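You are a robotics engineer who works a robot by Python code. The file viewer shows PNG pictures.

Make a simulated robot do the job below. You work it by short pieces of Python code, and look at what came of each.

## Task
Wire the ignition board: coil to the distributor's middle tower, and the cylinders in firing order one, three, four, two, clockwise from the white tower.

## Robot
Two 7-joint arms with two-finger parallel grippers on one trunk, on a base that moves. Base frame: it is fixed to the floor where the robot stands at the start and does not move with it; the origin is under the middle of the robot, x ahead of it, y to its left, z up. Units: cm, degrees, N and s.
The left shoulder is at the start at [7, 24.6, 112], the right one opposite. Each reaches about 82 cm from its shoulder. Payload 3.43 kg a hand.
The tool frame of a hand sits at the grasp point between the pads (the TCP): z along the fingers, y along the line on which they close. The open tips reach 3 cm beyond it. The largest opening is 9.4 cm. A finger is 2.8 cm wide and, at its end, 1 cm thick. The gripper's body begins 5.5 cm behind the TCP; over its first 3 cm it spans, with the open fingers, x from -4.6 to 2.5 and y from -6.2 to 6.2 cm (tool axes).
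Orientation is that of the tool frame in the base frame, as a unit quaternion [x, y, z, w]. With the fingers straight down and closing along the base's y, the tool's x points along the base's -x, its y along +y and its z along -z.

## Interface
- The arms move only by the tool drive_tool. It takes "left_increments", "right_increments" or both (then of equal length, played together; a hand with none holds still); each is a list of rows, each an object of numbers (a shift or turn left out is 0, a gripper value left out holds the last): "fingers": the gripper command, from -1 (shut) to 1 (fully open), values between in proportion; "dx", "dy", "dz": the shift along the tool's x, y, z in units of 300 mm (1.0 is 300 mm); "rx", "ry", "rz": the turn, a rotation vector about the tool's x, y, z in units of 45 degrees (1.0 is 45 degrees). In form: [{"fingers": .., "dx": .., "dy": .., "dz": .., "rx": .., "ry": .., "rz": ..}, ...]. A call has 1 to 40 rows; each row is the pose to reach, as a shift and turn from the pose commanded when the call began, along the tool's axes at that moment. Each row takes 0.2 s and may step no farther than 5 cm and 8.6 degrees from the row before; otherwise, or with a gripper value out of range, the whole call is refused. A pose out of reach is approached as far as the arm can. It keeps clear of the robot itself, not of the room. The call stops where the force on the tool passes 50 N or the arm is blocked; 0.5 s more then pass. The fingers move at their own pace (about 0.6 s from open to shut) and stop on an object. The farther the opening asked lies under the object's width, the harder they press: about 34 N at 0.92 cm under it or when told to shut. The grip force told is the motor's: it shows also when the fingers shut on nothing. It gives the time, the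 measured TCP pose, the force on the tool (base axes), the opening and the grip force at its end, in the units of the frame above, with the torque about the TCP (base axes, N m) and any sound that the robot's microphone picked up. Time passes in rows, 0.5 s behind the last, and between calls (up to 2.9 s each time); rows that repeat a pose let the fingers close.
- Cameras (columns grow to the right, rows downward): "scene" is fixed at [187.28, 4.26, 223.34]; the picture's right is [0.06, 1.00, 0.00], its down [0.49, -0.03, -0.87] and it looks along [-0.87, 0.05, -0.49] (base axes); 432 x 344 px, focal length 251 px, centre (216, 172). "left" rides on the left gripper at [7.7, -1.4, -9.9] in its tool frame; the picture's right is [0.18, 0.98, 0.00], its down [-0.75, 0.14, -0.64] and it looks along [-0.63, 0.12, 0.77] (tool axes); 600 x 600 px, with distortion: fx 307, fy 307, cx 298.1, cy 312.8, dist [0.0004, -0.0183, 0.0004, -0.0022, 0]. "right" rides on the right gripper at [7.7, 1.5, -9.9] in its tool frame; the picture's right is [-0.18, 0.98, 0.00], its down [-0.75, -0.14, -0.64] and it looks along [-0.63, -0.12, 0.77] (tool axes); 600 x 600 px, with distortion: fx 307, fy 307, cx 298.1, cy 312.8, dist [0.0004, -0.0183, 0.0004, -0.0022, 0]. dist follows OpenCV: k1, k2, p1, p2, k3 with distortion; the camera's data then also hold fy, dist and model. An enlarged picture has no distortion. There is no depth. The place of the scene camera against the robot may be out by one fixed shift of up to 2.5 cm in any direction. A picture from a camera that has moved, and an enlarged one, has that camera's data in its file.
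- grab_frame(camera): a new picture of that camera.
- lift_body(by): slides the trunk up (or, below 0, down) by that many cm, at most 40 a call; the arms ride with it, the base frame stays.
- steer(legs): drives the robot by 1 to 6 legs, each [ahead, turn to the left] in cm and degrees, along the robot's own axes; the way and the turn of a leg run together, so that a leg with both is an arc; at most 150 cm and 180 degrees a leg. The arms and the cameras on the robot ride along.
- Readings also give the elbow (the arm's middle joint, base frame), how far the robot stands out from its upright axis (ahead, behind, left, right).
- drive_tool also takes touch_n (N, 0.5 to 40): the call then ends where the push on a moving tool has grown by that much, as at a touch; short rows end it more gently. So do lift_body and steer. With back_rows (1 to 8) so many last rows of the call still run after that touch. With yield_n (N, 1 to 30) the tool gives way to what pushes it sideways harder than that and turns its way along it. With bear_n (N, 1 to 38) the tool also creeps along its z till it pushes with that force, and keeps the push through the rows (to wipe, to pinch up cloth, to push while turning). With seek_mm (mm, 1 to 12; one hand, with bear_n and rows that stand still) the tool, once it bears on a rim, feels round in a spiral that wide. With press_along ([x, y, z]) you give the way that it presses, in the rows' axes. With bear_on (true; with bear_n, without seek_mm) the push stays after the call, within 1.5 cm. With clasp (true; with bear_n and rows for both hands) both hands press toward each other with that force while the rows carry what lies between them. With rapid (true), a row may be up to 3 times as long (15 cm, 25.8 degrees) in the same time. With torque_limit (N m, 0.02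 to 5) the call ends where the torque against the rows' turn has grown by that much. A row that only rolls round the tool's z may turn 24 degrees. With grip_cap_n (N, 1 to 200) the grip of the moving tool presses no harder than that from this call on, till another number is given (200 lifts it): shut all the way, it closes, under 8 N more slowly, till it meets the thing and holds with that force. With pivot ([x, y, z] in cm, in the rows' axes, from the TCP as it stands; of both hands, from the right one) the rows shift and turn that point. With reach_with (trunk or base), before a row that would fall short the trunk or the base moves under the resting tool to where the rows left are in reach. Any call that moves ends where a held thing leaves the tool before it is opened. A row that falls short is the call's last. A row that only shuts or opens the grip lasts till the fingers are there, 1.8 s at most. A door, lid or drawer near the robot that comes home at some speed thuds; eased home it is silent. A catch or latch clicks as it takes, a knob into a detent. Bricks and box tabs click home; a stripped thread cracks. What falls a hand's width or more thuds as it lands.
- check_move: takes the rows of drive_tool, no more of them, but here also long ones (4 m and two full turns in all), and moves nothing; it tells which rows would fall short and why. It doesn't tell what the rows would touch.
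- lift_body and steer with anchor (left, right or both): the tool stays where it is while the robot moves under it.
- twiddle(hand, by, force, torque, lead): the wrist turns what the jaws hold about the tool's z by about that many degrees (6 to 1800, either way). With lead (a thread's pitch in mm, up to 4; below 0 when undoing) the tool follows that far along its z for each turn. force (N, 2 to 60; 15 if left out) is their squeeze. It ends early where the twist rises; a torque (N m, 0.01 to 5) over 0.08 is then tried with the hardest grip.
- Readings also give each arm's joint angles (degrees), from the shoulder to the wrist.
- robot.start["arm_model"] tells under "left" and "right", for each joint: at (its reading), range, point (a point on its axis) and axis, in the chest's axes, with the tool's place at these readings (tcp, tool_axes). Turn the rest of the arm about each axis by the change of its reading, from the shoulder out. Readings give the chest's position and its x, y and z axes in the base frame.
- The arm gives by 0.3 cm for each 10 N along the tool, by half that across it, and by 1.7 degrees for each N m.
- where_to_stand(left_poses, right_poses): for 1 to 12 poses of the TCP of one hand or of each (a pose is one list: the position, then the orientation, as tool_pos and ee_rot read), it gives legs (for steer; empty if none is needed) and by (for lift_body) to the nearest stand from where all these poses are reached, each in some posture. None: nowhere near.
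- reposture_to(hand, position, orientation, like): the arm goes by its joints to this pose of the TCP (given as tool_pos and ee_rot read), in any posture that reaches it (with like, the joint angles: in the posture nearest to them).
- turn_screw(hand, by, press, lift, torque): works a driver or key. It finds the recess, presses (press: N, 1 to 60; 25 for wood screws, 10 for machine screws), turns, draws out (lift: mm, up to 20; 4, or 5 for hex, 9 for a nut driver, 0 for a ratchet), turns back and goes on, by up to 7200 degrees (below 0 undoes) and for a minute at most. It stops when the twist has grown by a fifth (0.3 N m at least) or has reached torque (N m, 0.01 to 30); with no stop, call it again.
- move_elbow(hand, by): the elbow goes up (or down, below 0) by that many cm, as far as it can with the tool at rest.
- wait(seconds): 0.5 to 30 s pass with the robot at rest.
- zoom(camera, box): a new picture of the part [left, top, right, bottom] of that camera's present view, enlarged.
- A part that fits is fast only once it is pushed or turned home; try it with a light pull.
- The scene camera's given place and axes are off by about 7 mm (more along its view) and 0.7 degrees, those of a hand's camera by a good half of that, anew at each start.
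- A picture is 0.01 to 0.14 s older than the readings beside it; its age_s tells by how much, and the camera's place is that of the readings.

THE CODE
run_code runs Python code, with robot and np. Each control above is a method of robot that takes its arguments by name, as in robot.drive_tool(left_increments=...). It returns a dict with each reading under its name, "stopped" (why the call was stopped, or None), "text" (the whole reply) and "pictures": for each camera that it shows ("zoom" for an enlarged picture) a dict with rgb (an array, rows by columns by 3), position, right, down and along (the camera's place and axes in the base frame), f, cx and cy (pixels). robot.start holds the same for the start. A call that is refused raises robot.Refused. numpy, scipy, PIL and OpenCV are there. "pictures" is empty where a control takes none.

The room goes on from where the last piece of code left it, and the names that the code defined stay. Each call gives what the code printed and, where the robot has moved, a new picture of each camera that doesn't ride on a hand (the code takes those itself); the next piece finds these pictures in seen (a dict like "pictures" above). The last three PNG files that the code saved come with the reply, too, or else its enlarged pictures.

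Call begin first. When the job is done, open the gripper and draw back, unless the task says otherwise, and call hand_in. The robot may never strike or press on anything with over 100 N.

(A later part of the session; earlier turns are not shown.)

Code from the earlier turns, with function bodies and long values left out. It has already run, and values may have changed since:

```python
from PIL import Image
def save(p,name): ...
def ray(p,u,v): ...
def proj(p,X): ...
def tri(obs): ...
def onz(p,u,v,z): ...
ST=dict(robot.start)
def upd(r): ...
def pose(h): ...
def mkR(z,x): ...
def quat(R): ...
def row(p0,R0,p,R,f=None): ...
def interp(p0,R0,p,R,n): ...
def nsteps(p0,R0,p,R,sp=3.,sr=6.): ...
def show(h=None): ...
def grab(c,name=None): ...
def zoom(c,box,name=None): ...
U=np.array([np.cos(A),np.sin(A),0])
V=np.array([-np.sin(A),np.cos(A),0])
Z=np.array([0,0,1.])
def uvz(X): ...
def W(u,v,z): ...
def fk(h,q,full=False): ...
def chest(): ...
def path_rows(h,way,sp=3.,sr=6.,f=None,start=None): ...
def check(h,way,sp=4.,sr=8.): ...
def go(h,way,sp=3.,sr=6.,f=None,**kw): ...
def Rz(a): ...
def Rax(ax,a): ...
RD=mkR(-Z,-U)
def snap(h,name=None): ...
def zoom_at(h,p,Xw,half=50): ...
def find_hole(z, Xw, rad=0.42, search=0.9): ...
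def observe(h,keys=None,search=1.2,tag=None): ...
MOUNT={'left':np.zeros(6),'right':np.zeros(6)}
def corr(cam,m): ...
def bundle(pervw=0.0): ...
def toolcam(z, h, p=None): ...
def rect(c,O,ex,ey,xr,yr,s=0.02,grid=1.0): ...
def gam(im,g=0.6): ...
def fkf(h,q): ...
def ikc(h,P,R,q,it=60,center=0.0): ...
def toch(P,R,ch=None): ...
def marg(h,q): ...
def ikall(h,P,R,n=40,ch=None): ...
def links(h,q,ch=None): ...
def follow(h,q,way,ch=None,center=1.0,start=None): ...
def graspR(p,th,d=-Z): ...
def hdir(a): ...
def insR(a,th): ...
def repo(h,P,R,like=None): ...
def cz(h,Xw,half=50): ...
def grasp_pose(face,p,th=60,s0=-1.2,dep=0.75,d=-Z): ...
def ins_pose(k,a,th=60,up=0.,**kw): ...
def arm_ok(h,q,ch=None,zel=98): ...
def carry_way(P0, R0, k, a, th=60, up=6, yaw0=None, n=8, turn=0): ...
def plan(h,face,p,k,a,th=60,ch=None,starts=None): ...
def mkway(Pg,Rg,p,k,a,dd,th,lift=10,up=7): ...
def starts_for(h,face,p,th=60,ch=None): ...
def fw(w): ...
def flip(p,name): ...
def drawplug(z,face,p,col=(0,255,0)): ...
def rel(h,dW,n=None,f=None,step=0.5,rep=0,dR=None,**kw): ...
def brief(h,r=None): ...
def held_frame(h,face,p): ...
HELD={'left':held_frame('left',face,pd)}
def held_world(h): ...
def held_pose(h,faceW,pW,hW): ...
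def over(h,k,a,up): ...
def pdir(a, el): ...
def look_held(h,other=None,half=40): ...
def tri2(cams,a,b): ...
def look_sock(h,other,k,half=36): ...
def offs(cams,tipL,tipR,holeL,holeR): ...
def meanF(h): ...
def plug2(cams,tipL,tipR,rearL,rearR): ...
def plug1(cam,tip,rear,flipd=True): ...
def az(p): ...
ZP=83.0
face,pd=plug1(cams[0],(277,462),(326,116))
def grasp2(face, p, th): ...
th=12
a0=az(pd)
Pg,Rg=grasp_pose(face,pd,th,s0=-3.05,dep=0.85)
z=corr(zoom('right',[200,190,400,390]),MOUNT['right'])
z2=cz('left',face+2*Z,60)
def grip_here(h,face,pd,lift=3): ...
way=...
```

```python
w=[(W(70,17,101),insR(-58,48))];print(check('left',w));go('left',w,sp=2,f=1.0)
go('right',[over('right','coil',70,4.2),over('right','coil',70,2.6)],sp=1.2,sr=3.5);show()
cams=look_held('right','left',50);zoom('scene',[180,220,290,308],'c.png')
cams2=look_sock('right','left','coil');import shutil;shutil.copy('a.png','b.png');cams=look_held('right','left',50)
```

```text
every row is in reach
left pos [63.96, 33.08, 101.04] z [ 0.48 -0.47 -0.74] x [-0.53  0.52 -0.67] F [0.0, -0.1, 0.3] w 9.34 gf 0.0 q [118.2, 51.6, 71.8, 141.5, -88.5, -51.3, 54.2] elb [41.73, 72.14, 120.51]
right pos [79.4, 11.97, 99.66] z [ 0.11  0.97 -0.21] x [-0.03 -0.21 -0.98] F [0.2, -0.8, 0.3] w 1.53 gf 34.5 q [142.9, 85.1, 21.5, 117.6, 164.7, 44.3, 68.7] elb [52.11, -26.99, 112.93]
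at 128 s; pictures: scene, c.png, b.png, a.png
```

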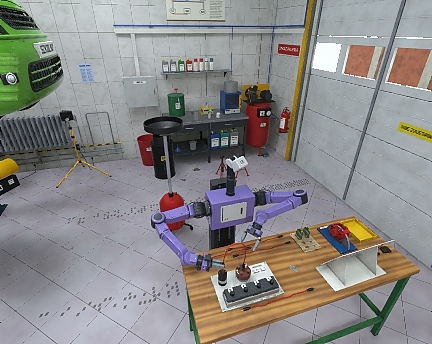

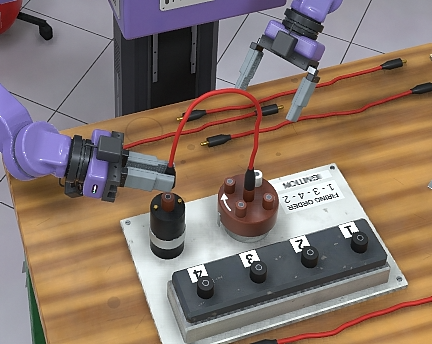

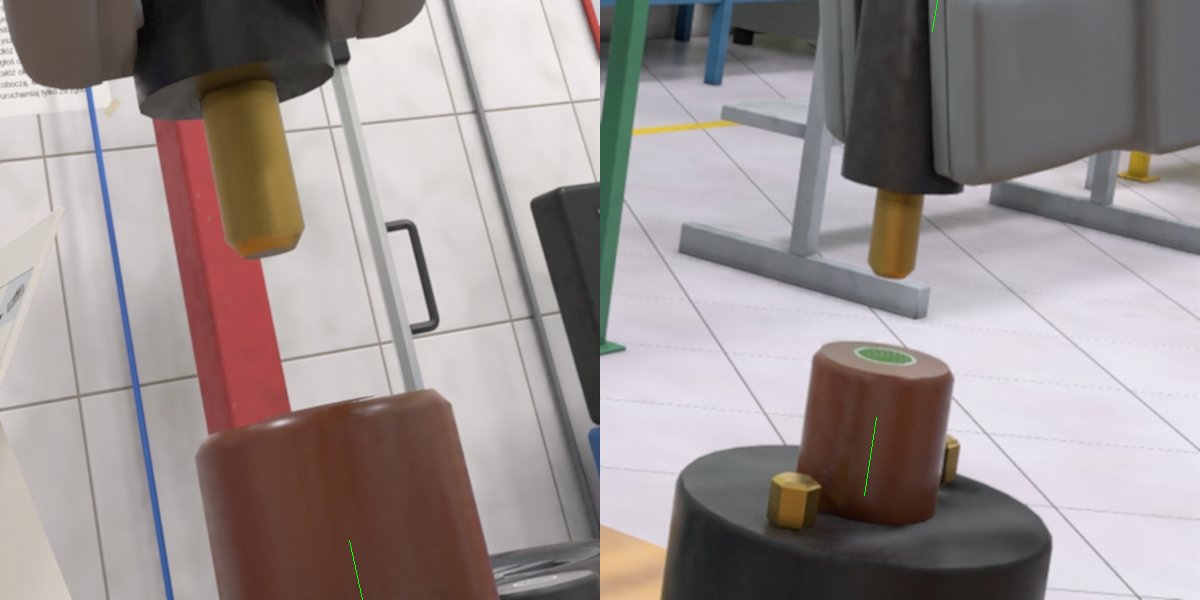

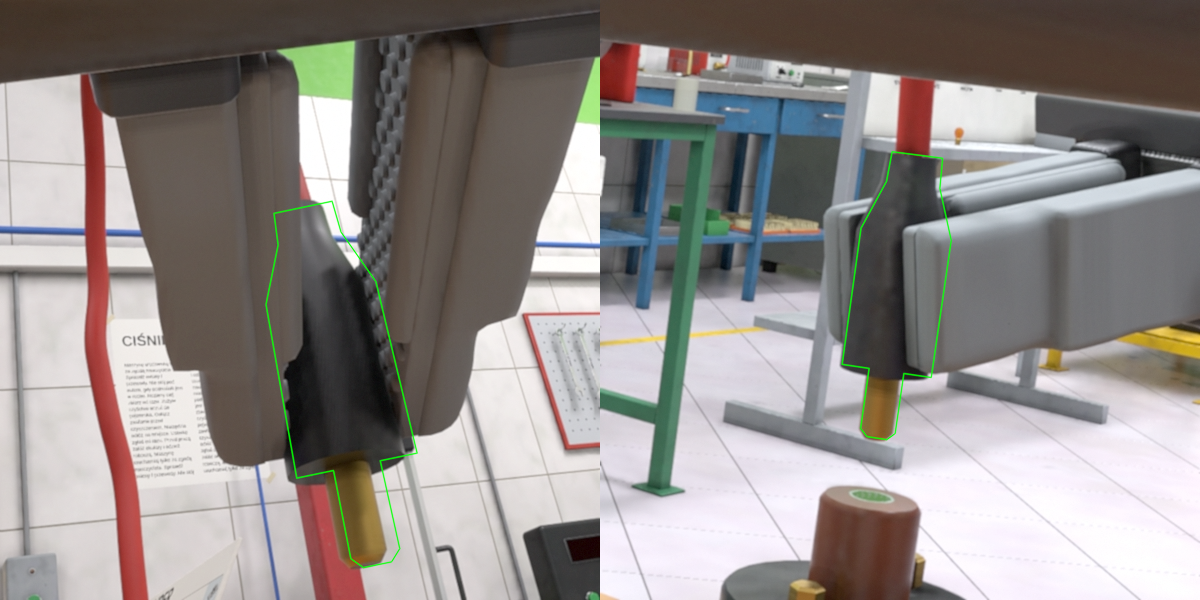

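```python
d=offs(cams2,(268,247),(891,274),(325,418),(885,355))
r=rel('right',[d[0],d[1],d[2]+0.3],step=0.3,rep=2);brief('right',r)
cams=look_sock('right','left','coil')
```

```text
tip [80.66 -4.85 95.96] [0.02, 0.02] hole [80.72 -5.13 94.63] [0.03, 0.03] d [ 0.06 -0.28 -1.33]
right uvz [80.17 -7.51 98.63] F [-0.22 -0.46  0.5 ] M [ 0.   -0.03 -0.02] w 1.53 gf 34.4 stop None
   > right joints allow a turn about the tool's z of: [100.0, -240.0]
at 129 s; pictures: scene, a.png
```

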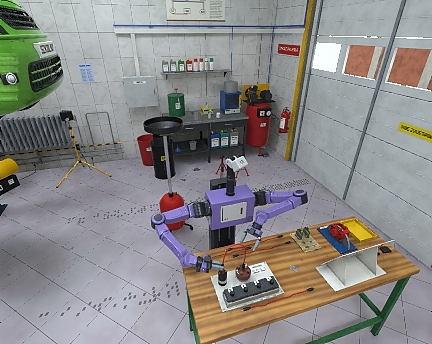

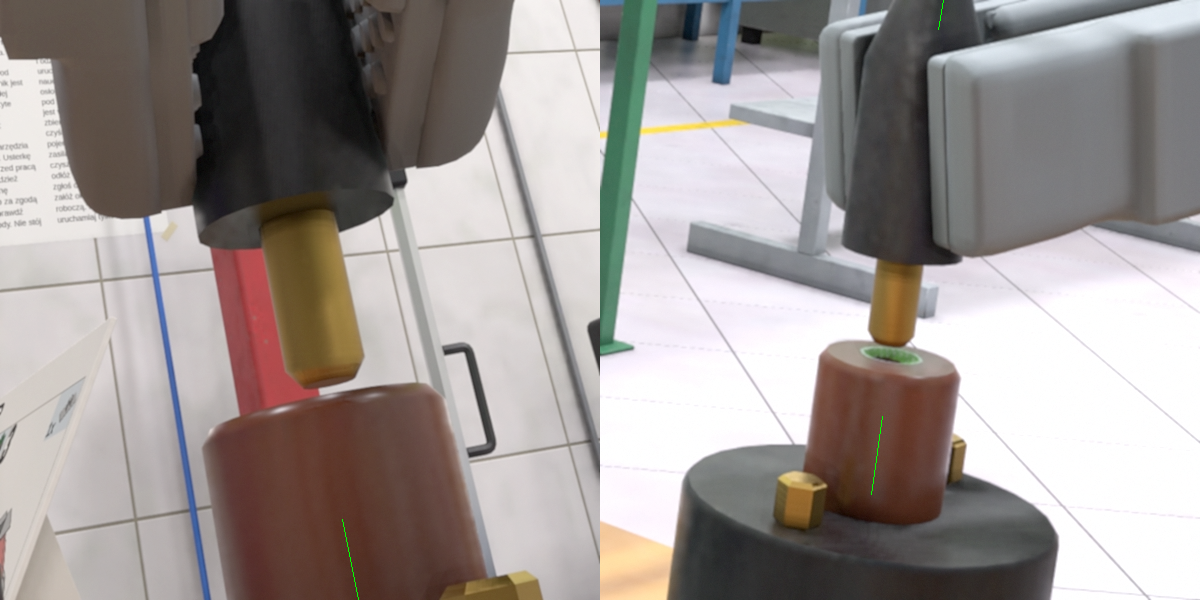

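```python
d=offs(cams,(327,379),(891,342),(324,412),(891,354))
r=rel('right',[d[0],d[1],0],n=1,rep=1)
r=rel('right',-1.7*Z,n=17,touch_n=6);brief('right',r)
cams=look_sock('right','left','coil')
```

```text
tip [80.79 -5.18 94.82] [0.0, 0.0] hole [80.74 -5.14 94.61] [0.05, 0.05] d [-0.06  0.04 -0.21]
right uvz [79.86 -7.39 97.58] F [0.55 1.41 0.1 ] M [ 0.04 -0.01 -0.02] w 1.53 gf 34.2 stop stopped in row 15 (right hand): the force on the tool changed by as much as was asked; the commanded pose now lies on the row's line, as far along as the tool got
   > right joints allow a turn about the tool's z of: [100.0, -240.0]
   > stopped in row 15 (right hand): the force on the tool changed by as much as was asked; the commanded pose now lies on the row's line, as far along as the tool got
at 133 s; pictures: scene, a.png
```

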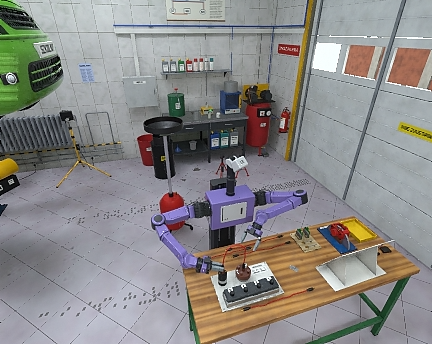

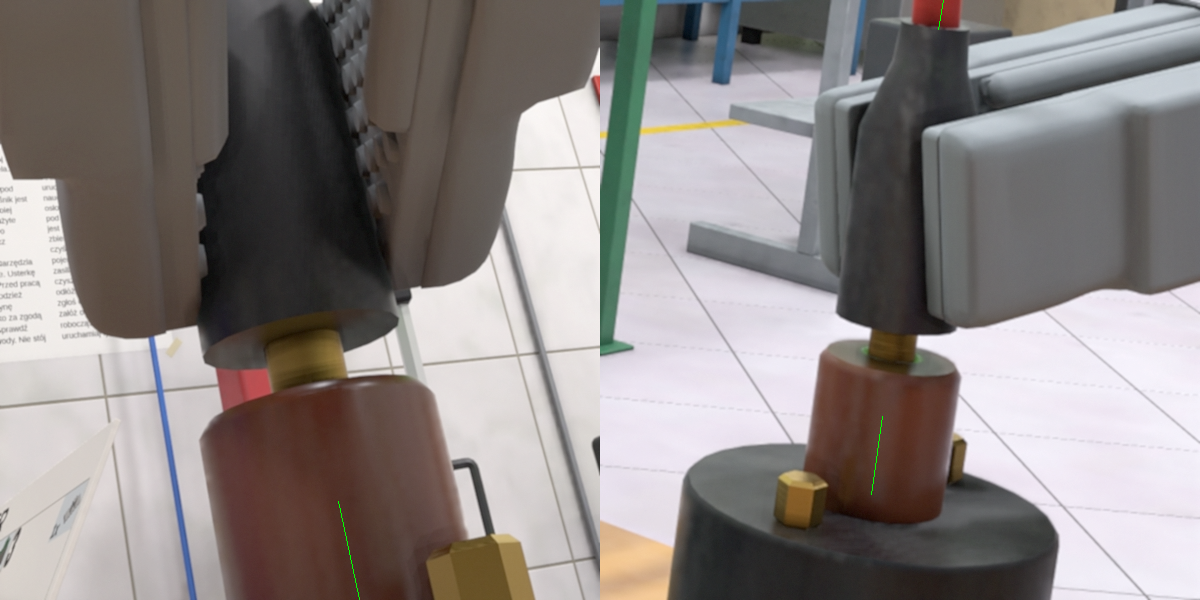

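```python
r=rel('right',-1.4*Z,n=14,touch_n=22);brief('right',r)
cams=look_sock('right','left','coil')
```

```text
right uvz [79.83 -7.43 97.03] F [ 2.05 -2.56 19.4 ] M [ 0.32 -0.11 -0.04] w 1.53 gf 33.4 stop None
   > right joints allow a turn about the tool's z of: [100.0, -230.0]
   > heard: snap
at 136 s; pictures: scene, a.png
```

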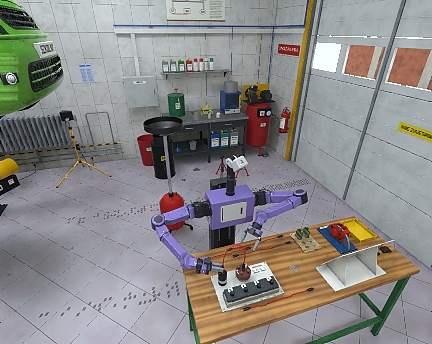

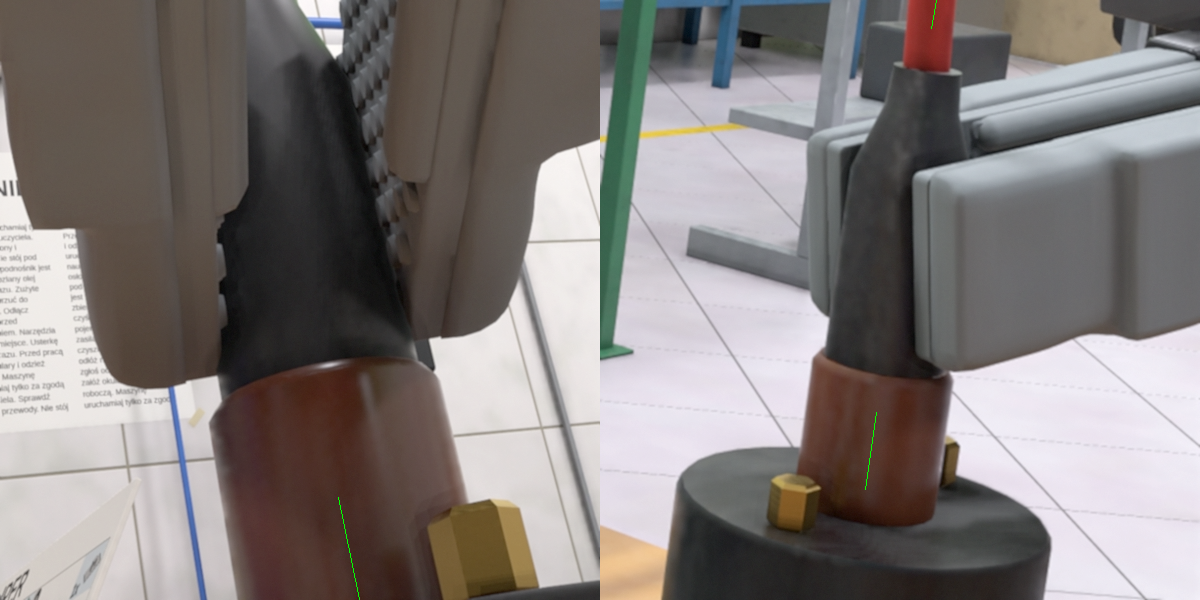

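```python
def pulltest(h):
    z0=pose(h)[0][2]
    for i in range(6):
        F=meanF(h)
        if F[2]<-2.2: break
        rel(h,min(0.5,max(0.08,(F[2]+3)*0.035))*Z,n=2)
    print('pull',F,'rise',round(pose(h)[0][2]-z0,2));rel(h,-0.13*Z,n=1)
pulltest('right')
r=rel('right',0*Z,n=3,f=fw(3.0));brief('right',r)
P,R=pose('right');r=rel('right',-R[:,2]*8+1.5*Z,step=0.8);brief('right',r)
flip(snap('right'),'b.png');flip(snap('left'),'a.png');zoom('scene',[180,220,290,308],'c.png');show()
```

```text
pull [-0.38  0.67 -2.91] rise 0.05
right uvz [80.04 -7.29 96.97] F [ 0.08 -0.53 -0.4 ] M [0.03 0.01 0.03] w 3.03 gf 0.2 stop None
   > right joints allow a turn about the tool's z of: [100.0, -240.0]
right uvz [ 77.14 -14.71 100.14] F [-0.39 -0.32 -0.5 ] M [ 0.01 -0.    0.  ] w 3.03 gf 0.1 stop None
   > right joints allow a turn about the tool's z of: [100.0, -260.0]
left pos [64.03, 33.14, 101.18] z [ 0.48 -0.47 -0.74] x [-0.53  0.52 -0.67] F [-0.1, -0.5, -0.2] w 9.34 gf 0.1 q [118.2, 51.6, 71.8, 141.5, -88.5, -51.3, 54.2] elb [41.82, 72.35, 120.59]
right pos [78.43, 3.98, 100.14] z [ 0.11  0.97 -0.21] x [-0.03 -0.21 -0.98] F [-0.3, -0.4, -0.5] w 3.03 gf 0.1 q [113.1, 100.0, 56.6, 114.6, 145.8, 61.7, 72.9] elb [46.57, -28.42, 109.2]
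at 143 s; pictures: scene, b.png, a.png, c.png
```

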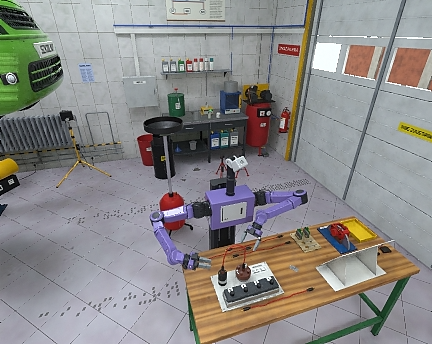

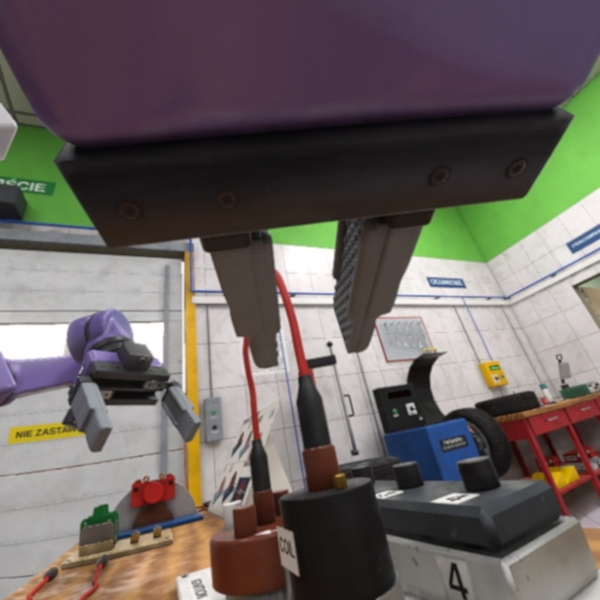

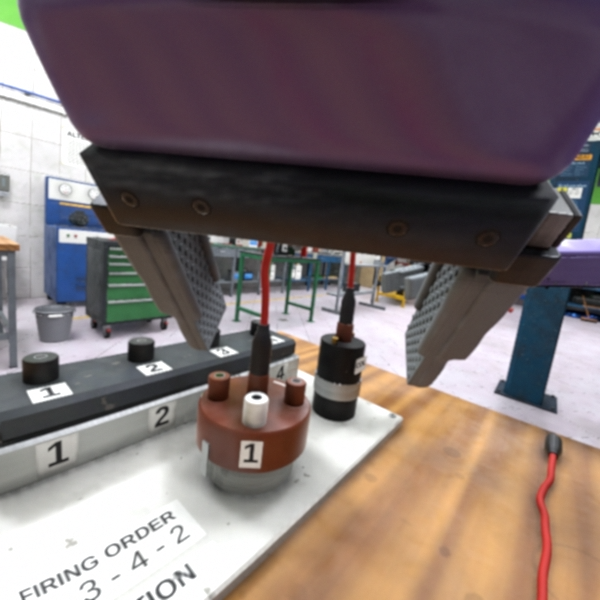

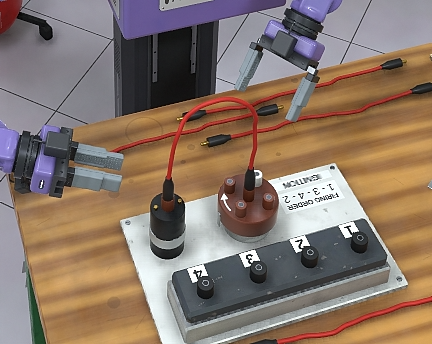

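```python
w=[(W(74,-19,103),insR(70,25)),(W(69,-14,102),insR(65,50))];print(check('right',w));go('right',w,sp=2,f=1.0)
w=[(W(66,24,106),insR(-50,70)),(W(66,22,112),Rz(-20)@RD)];print(check('left',w));go('left',w,sp=2);show()
p=corr(snap('left','b.png'),MOUNT['left']);flip(snap('right'),'c.png')
im=rect(p,W(0,0,ZP),V,U,(-10,62),(48,80),0.06,grid=5);Image.fromarray(im).save('a.png')
```

```text
every row is in reach
every row is in reach
left pos [58.9, 36.9, 111.86] z [ 0. -0. -1.] x [-0.99  0.11 -0.  ] F [-0.2, 0.8, -0.3] w 9.34 gf 0.1 q [149.5, 33.5, 67.5, 119.5, -11.2, -98.2, 82.1] elb [39.38, 64.25, 133.51]
right pos [70.48, 2.52, 102.08] z [ 0.13  0.63 -0.76] x [-0.15 -0.75 -0.65] F [-0.3, 0.3, 0.5] w 9.36 gf 0.1 q [106.8, 109.4, 84.9, 136.6, 95.2, 81.9, 117.4] elb [41.96, -29.08, 109.86]
at 148 s; pictures: scene, b.png, c.png, a.png
```

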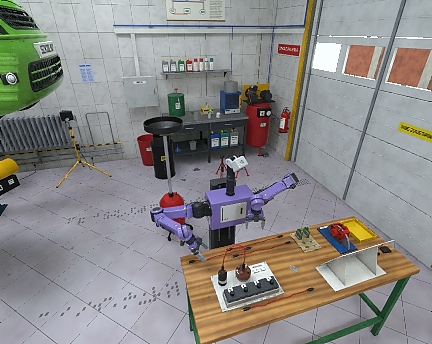

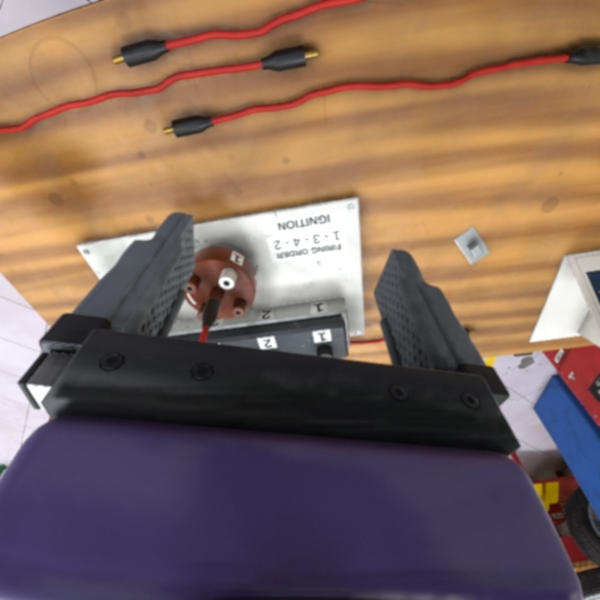

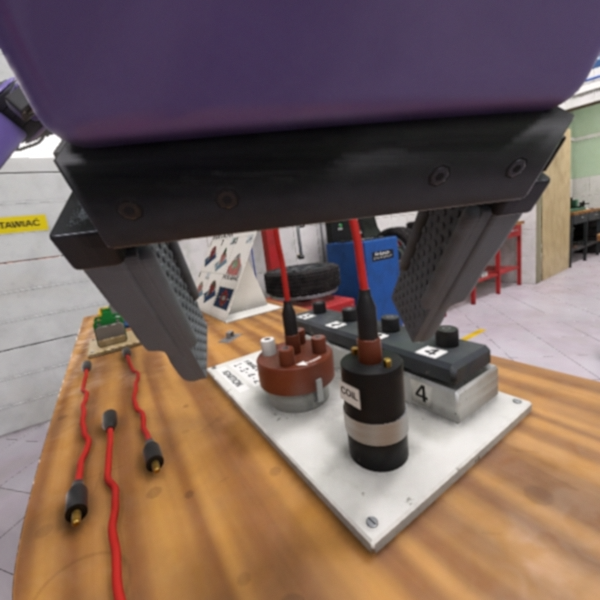

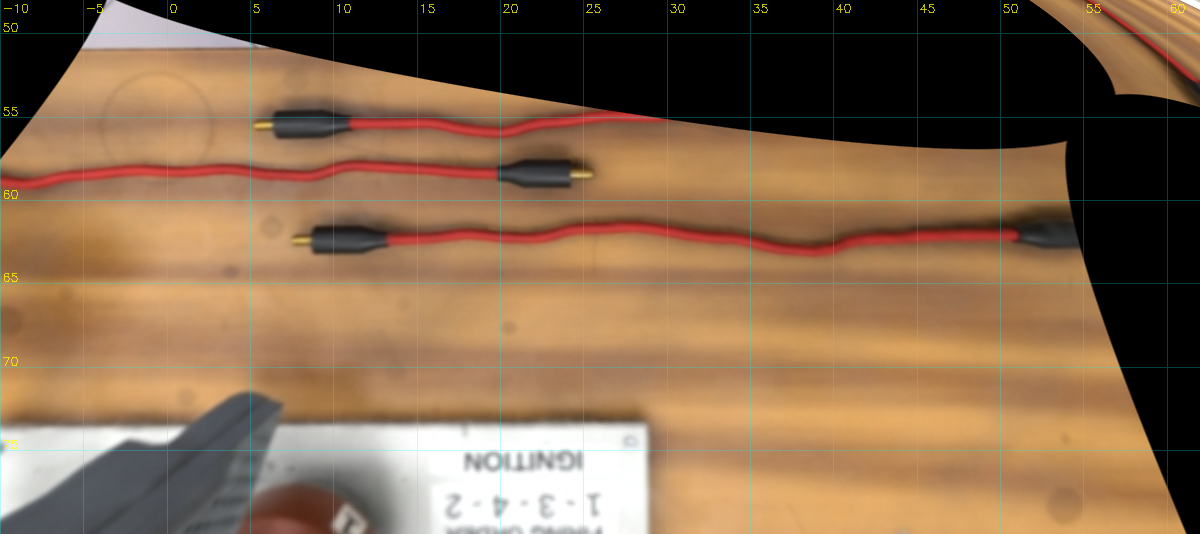

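```python
z=cz('left',W(62.4,10.2,ZP),40);flip(z,'a.png')
face,pd=W(62.4,8.7,ZP),-V
st=[q for q in ikall('left',*grasp_pose(face,pd,60),60) if arm_ok('left',q) and marg('left',q)>5]
for q in st:
    b=plan('left',face,pd,'w',-45,60,None,[q]);print(q.round(0),uvz(links('left',q)[3]).round(0),b and (round(b[0]),b[2].round(0),round(b[3])))
print(ST['left_joint angles'])
```

```text
[116.  19.  30. 133. -77.  31. 147.] [ 66.  47. 122.] (2, array([107.,  30.,  73., 120., -88., -64.,  69.]), -135)
[  47.   52.   95.  133. -102.  -32.  167.] [54. 61. 98.] None
[114.  21.  32. 133. 118. -28. -20.] [ 66.  49. 121.] (2, array([ 119.,   26.,   63.,  120.,   66.,   53., -139.]), -135)
[ 92.  43.  52. 133.   2.   6.  61.] [ 63.  57. 111.] (2, array([119.,  26.,  62., 120., -86., -52.,  69.]), -135)
[ 97.  39.  47. 133. -37.   8. 103.] [ 63.  56. 113.] (2, array([115.,  27.,  65., 120., -87., -56.,  69.]), -135)
[ 85.  46.  59. 133.  42.   9.  16.] [ 61.  59. 108.] (2, array([120.,  25.,  61., 120., -86., -51.,  68.]), -135)
[ 71.  50.  71. 133.  60.  18. -11.] [ 59.  60. 105.] (2, array([ 115.,   27.,   65.,  120.,   64.,   56., -141.]), -135)
[127.  -4.  21. 133. 128. -56.   3.] [ 64.  36. 127.] (2, array([120.,  25.,  61., 120., -86., -51.,  68.]), -135)
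[ 54.  52.  88. 133.  62.  28. -26.] [ 56.  61. 100.] (2, array([ 111.,   29.,   69.,  120.,   60.,   60., -143.]), -135)
[149.5, 33.5, 67.5, 119.5, -11.2, -98.2, 82.1]
at 148 s; pictures: a.png
```

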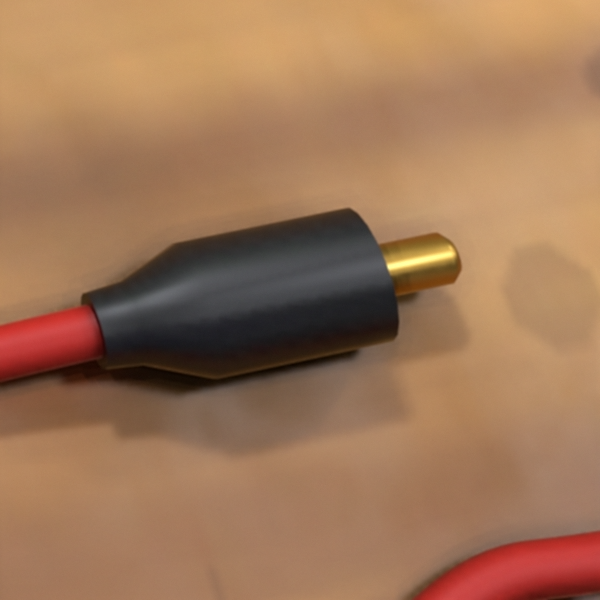

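```python
face,pd=plug1(z,(455,257),(94,329))
Pg,Rg=grasp_pose(face,pd,60,s0=-1.2,dep=1.0);a0=az(pd)
HELD['left']=(Rg.T@(face-Pg),Rg.T@pd);print(HELD['left'],uvz(Pg))
appr=[(W(68,18,106),graspR(pd,10)),(Pg+W(2,0,12),Rg),(Pg+5*Z,Rg),(Pg,Rg)]
carry=[(Pg+4*Z,Rg),held_pose('left',W(68,12,92),*pdir(-100,20)),held_pose('left',W(71,15,96),*pdir(-135,60)),held_pose('left',W(74,14,97),*pdir(-180,90)),over('left','w',-15,4),over('left','w',-15,0)]
print(check('left',appr));print(check('left',appr+carry))
qs,ok=follow('left',np.array(ST['left_joint angles']),appr+carry);print(ok,np.array(qs)[::5].round(0))
```

```text
tip [62.41  7.52 83.  ] rear [62.4  13.32 83.  ] len 5.8 az -90.0
(array([ 0.07, -0.  ,  3.49]), array([0.5 , 0.  , 0.87])) [62.41 11.98 84.69]
every row is in reach
every row is in reach
True [[150.  34.  68. 120. -11. -98.  82.]
 [147.  32.  65. 119. -13. -91. 117.]
 [149.  29.  60. 120. -16. -80. 149.]
 [157.  24.  48. 125. -12. -55. 161.]
 [133.  39.  46. 139. -27.  -9. 131.]
 [ 98.  39.  46. 132. -44.   8. 109.]
 [135.  27.  45. 124. -19. -33. 128.]
 [144.  11.  51. 113. -20. -62. 131.]
 [145.   8.  57. 118. -44. -66. 126.]
 [132.  13.  61. 118. -75. -63. 106.]]
at 148 s; pictures: scene
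```

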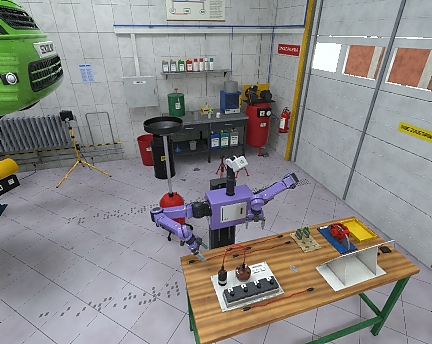

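```python
ok=go('left',appr[:3],sp=2,sr=4,f=fw(3.2));show('left')
if ok:
    go('left',[(Pg+1.3*Z,Rg)],sp=1,touch_n=4);brief('left')
z=corr(zoom('left',[200,190,400,390]),MOUNT['left']);z2=cz('right',face+1*Z,50)
Image.fromarray(np.hstack([drawplug(c,face,pd)[::-1,::-1] for c in (z,z2)])).save('a.png')
```

```text
left pos [57.72, 26.63, 89.6] z [ 0.2  -0.85 -0.49] x [ 0.12 -0.48  0.87] F [-0.6, 0.5, -0.4] w 3.22 gf 0.2 q [108.0, 41.5, 45.9, 137.9, -33.4, 5.2, 107.9] elb [47.15, 70.3, 117.12]
left uvz [62.44 11.92 86.  ] F [-0.66  0.26  0.4 ] M [0.01 0.02 0.03] w 3.22 gf 0.3 stop None
at 161 s; pictures: scene, a.png
```

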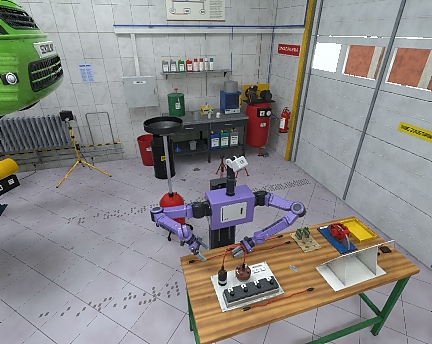

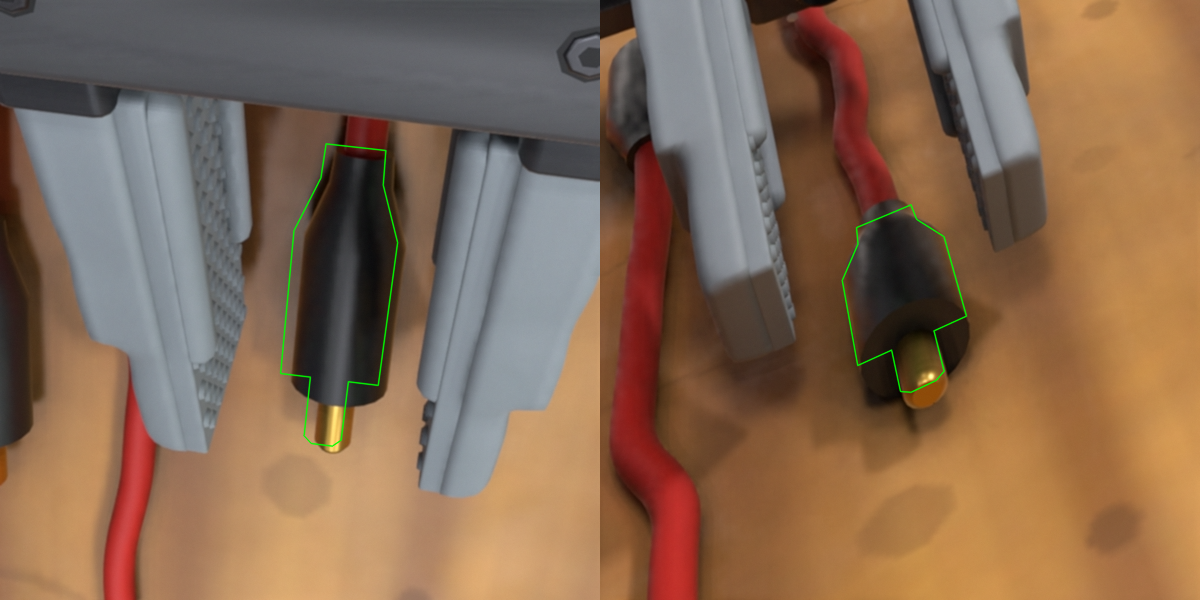

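```python
grip_here('left',face+W(0.1,-0.08,0),pd,lift=3)
if 1.4<ST['left_grip_width']<1.8:
    print(check('left',carry[1:]))
    go('left',carry[1:3],sp=1.2,sr=3.5);show('left')
cams=look_held('left','right',50);zoom('scene',[190,215,310,311],'c.png')
```

```text
left uvz [62.37 11.86 84.78] F [1.09 0.25 1.8 ] M [-0.04 -0.    0.  ] w 3.22 gf 0.1 stop stopped in row 15 (left hand): the force on the tool changed by as much as was asked; the commanded pose now lies on the row's line, as far along as the tool got
left uvz [62.56 11.94 84.75] F [0.02 0.1  0.8 ] M [ 0.01  0.02 -0.02] w 1.67 gf 33.9 stop None
(array([0.05, 0.  , 3.57]), array([0.5 , 0.  , 0.86]))
left uvz [62.3  11.79 87.81] F [ 0.24  0.97 -0.4 ] M [0.02 0.   0.01] w 1.67 gf 33.8 stop None
   > left joints allow a turn about the tool's z of: [330.0, -230.0]
every row is in reach
left pos [65.69, 31.67, 99.55] z [ 0. -0. -1.] x [-0.52 -0.85  0.  ] F [-1.5, -0.6, -0.8] w 1.67 gf 33.9 q [145.3, 8.4, 51.2, 111.2, -19.6, -67.2, 129.2] elb [46.35, 53.75, 134.51]
at 173 s; pictures: scene, a.png, c.png
```

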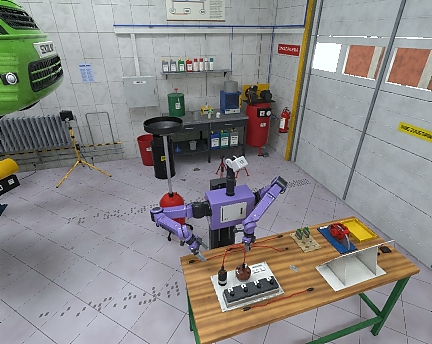

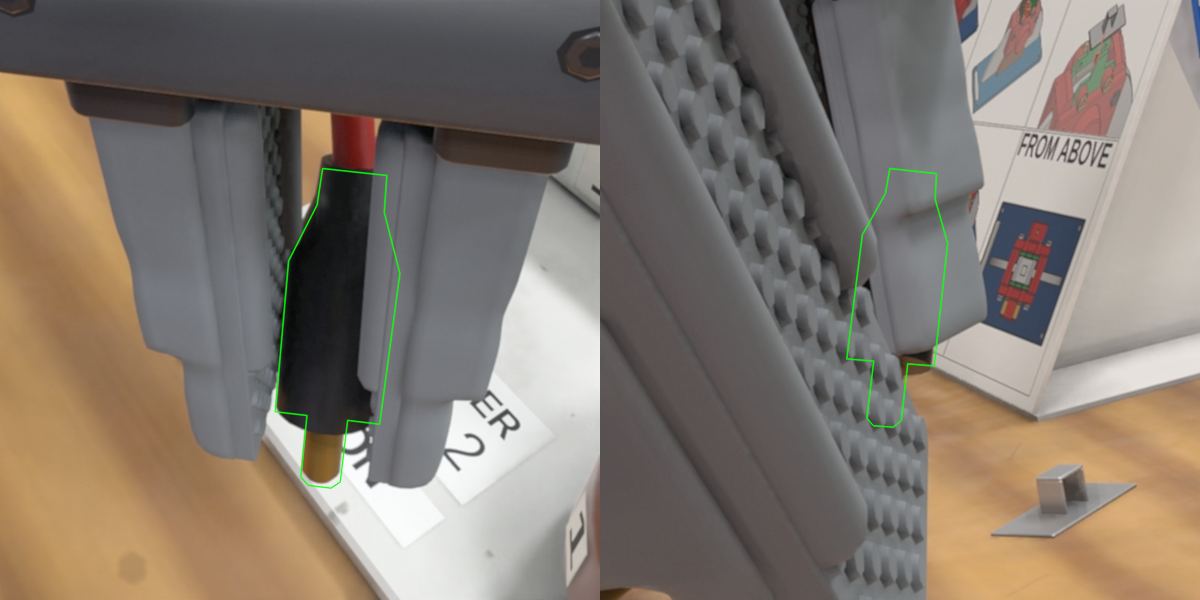

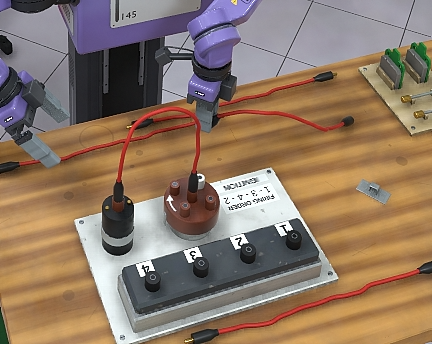

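```python
zoom('scene',[236,232,296,280],'a.png');flip(snap('left'),'b.png')
```

```text
at 173 s; pictures: a.png, b.png
```

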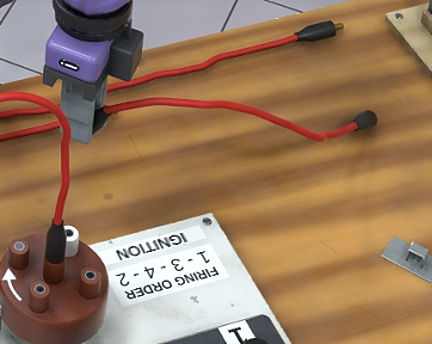

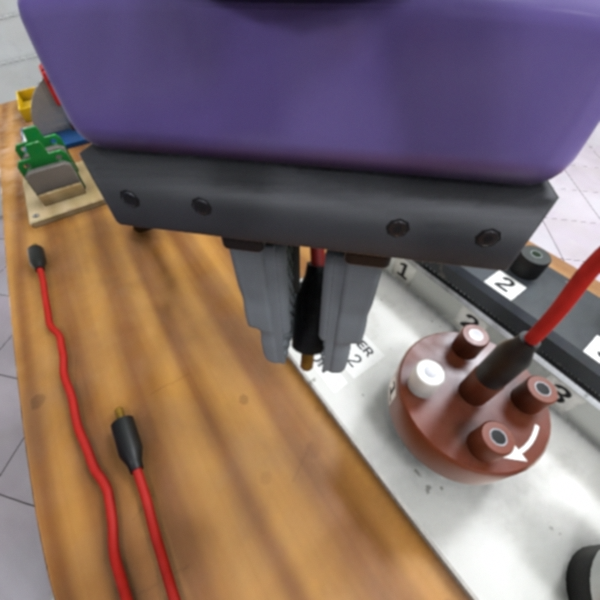

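```python
go('left',[carry[3],over('left','w',-15,3.5)],sp=1.2,sr=3.5);show('left')
cams=look_held('left','right',50);zoom('scene',[225,225,315,297],'c.png');flip(snap('right'),'b.png')
```

```text
left pos [71.52, 29.48, 98.15] z [ 0.5  -0.01 -0.86] x [-0.86  0.02 -0.5 ] F [0.4, 0.1, -0.3] w 1.67 gf 34.1 q [144.4, 5.1, 52.5, 118.1, -69.9, -48.2, 101.6] elb [46.82, 52.44, 134.32]
at 178 s; pictures: scene, a.png, c.png, b.png
```

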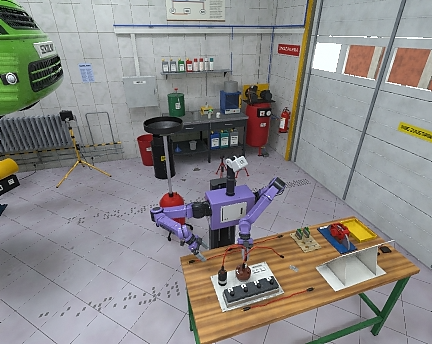

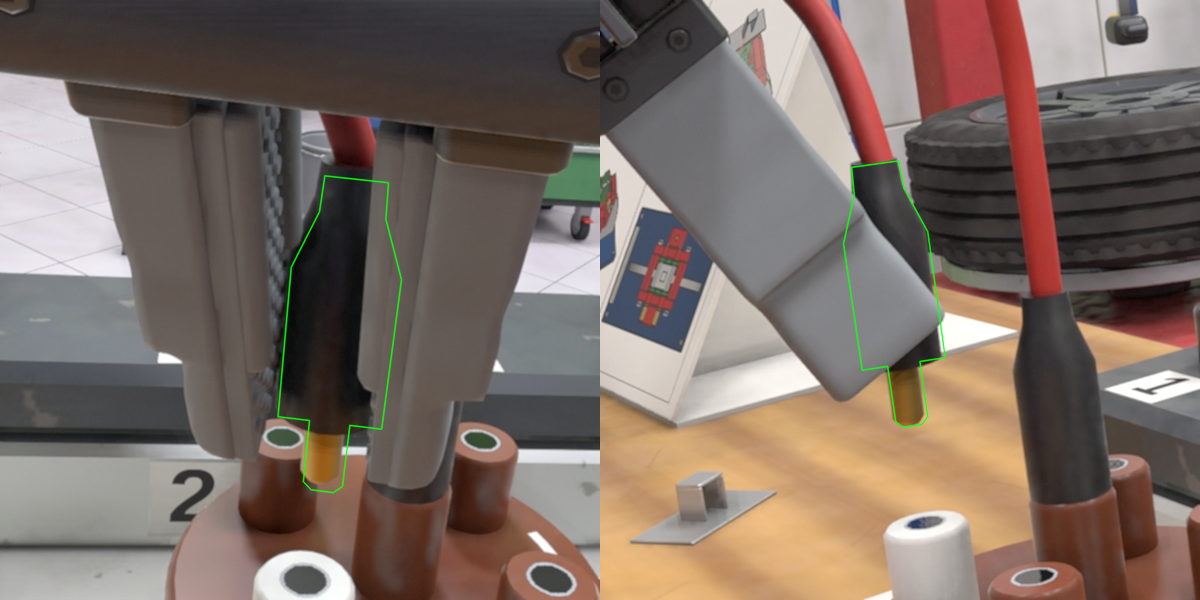

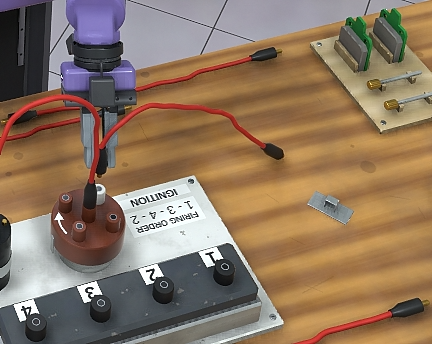

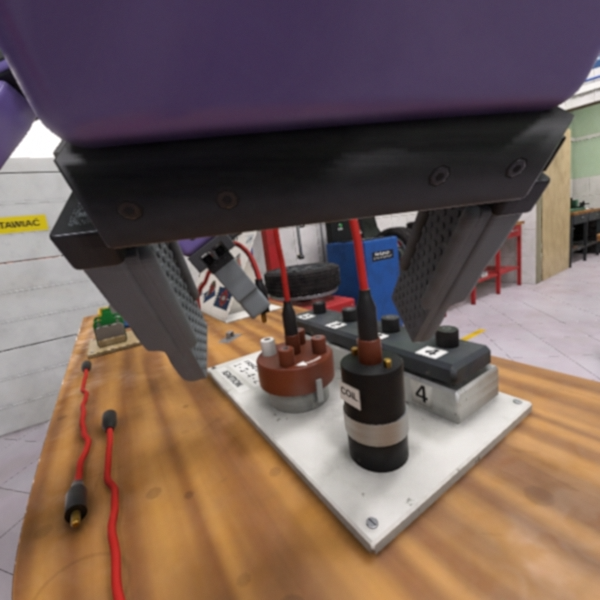

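```python
plug2(cams,(321,477),(908,422),(348,163),(876,162))
d=offs(cams,(321,477),(908,422),(306,580),(925,522))
r=rel('left',[d[0],d[1],d[2]+0.3],step=0.3,rep=2);brief('left',r)
cams=look_sock('left','right','w')
```

```text
tip [78.14 11.29 93.81] [0.1, 0.1] rear [78.28 11.38 99.55] [0.1, 0.1] len 5.74 ax [-0.02 -0.02 -1.  ]
tip [78.14 11.29 93.81] [0.1, 0.1] hole [78.24 11.35 91.48] [0.1, 0.1] d [ 0.09  0.06 -2.34]
left uvz [76.49 11.72 96.04] F [ 0.45  1.02 -0.4 ] M [-0.02 -0.03  0.03] w 1.67 gf 34.1 stop None
   > left joints allow a turn about the tool's z of: [280.0, -90.0]
at 180 s; pictures: scene, a.png
```

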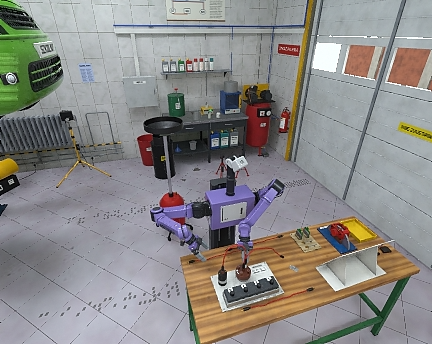

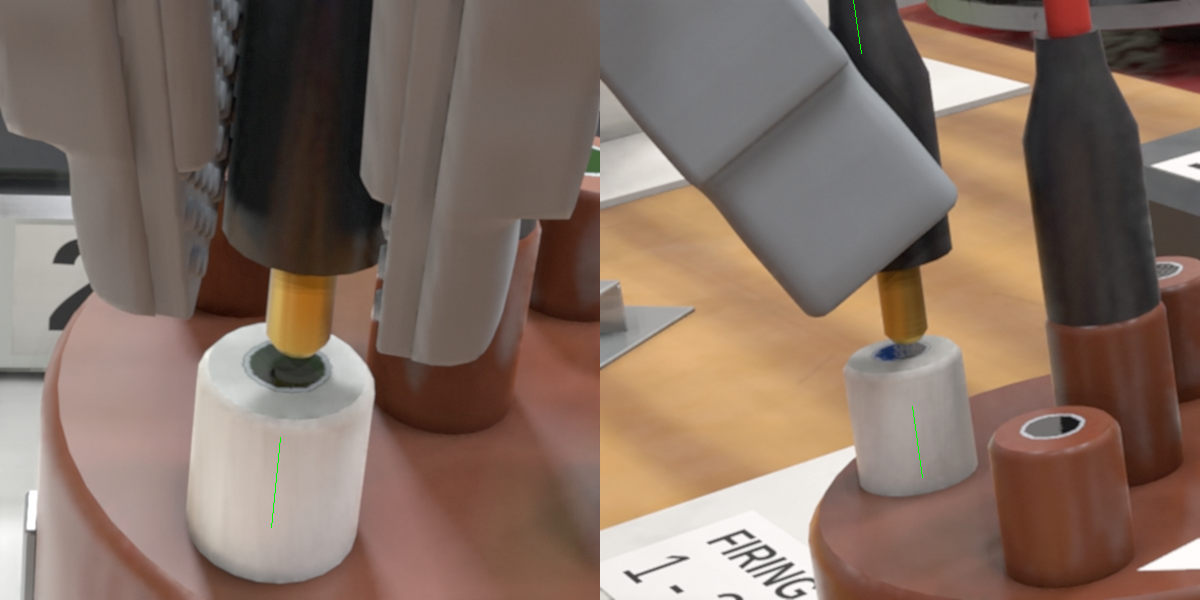

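```python
d=offs(cams,(298,347),(907,338),(288,367),(901,351))
r=rel('left',[d[0],d[1],0],n=1,rep=1)
r=rel('left',-1.7*Z,n=17,touch_n=6);brief('left',r)
cams=look_sock('left','right','w')
```

```text
tip [78.22 11.18 91.63] [0.01, 0.01] hole [78.14 11.28 91.42] [0.0, 0.0] d [-0.08  0.1  -0.2 ]
left uvz [76.52 11.79 94.94] F [0.  0.  2.2] M [-0.04 -0.04 -0.03] w 1.67 gf 34.1 stop stopped in row 14 (left hand): the force on the tool changed by as much as was asked; the commanded pose now lies on the row's line, as far along as the tool got
   > left joints allow a turn about the tool's z of: [280.0, -80.0]
   > stopped in row 14 (left hand): the force on the tool changed by as much as was asked; the commanded pose now lies on the row's line, as far along as the tool got
at 184 s; pictures: scene, a.png
```

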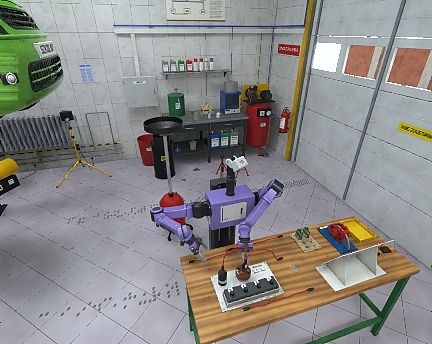

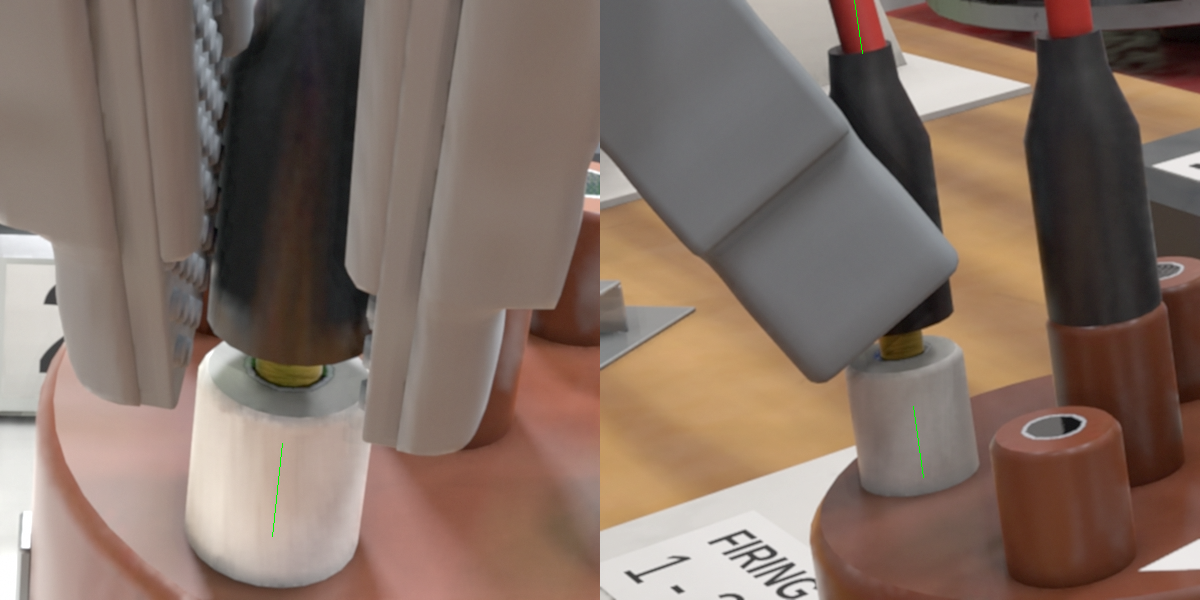

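```python
def seat(h):
    r=rel(h,-1.4*Z,n=14,touch_n=22);brief(h,r);return 'snap' in r['text']
def release(h,a,w=2.8,back=(4,1.5)):
    pulltest(h);r=rel(h,0*Z,n=3,f=fw(w));brief(h)
    P,R=pose(h);r=rel(h,-R[:,2]*back[0]-hdir(a)*back[1],step=0.6);brief(h,r)
if seat('left'):
    cams=look_sock('left','right','w');release('left',-15)
    r=rel('left',-hdir(-15)*6+3*Z,step=1);brief('left')
zoom('scene',[225,225,315,297],'c.png');flip(snap('right'),'b.png')
```

```text
left uvz [76.42 11.81 94.3 ] F [ 0.65  0.15 17.7 ] M [-0.07 -0.31  0.02] w 1.67 gf 33.9 stop None
   > left joints allow a turn about the tool's z of: [280.0, -70.0]
   > heard: snap
pull [-1.67 -2.91 -4.38] rise 0.15
left uvz [76.54 11.85 94.53] F [0.12 0.07 0.4 ] M [-0.   -0.01  0.01] w 2.84 gf 0.3 stop None
left uvz [72.88 12.75 97.74] F [-0.03  0.73  0.  ] M [ 0.    0.01 -0.02] w 2.84 gf 0.1 stop None
   > left joints allow a turn about the tool's z of: [290.0, -90.0]
left uvz [ 67.19  14.39 100.8 ] F [-0.48 -0.29  0.2 ] M [0.05 0.04 0.01] w 2.84 gf 0.1 stop None
at 196 s; pictures: scene, a.png, c.png, b.png
```

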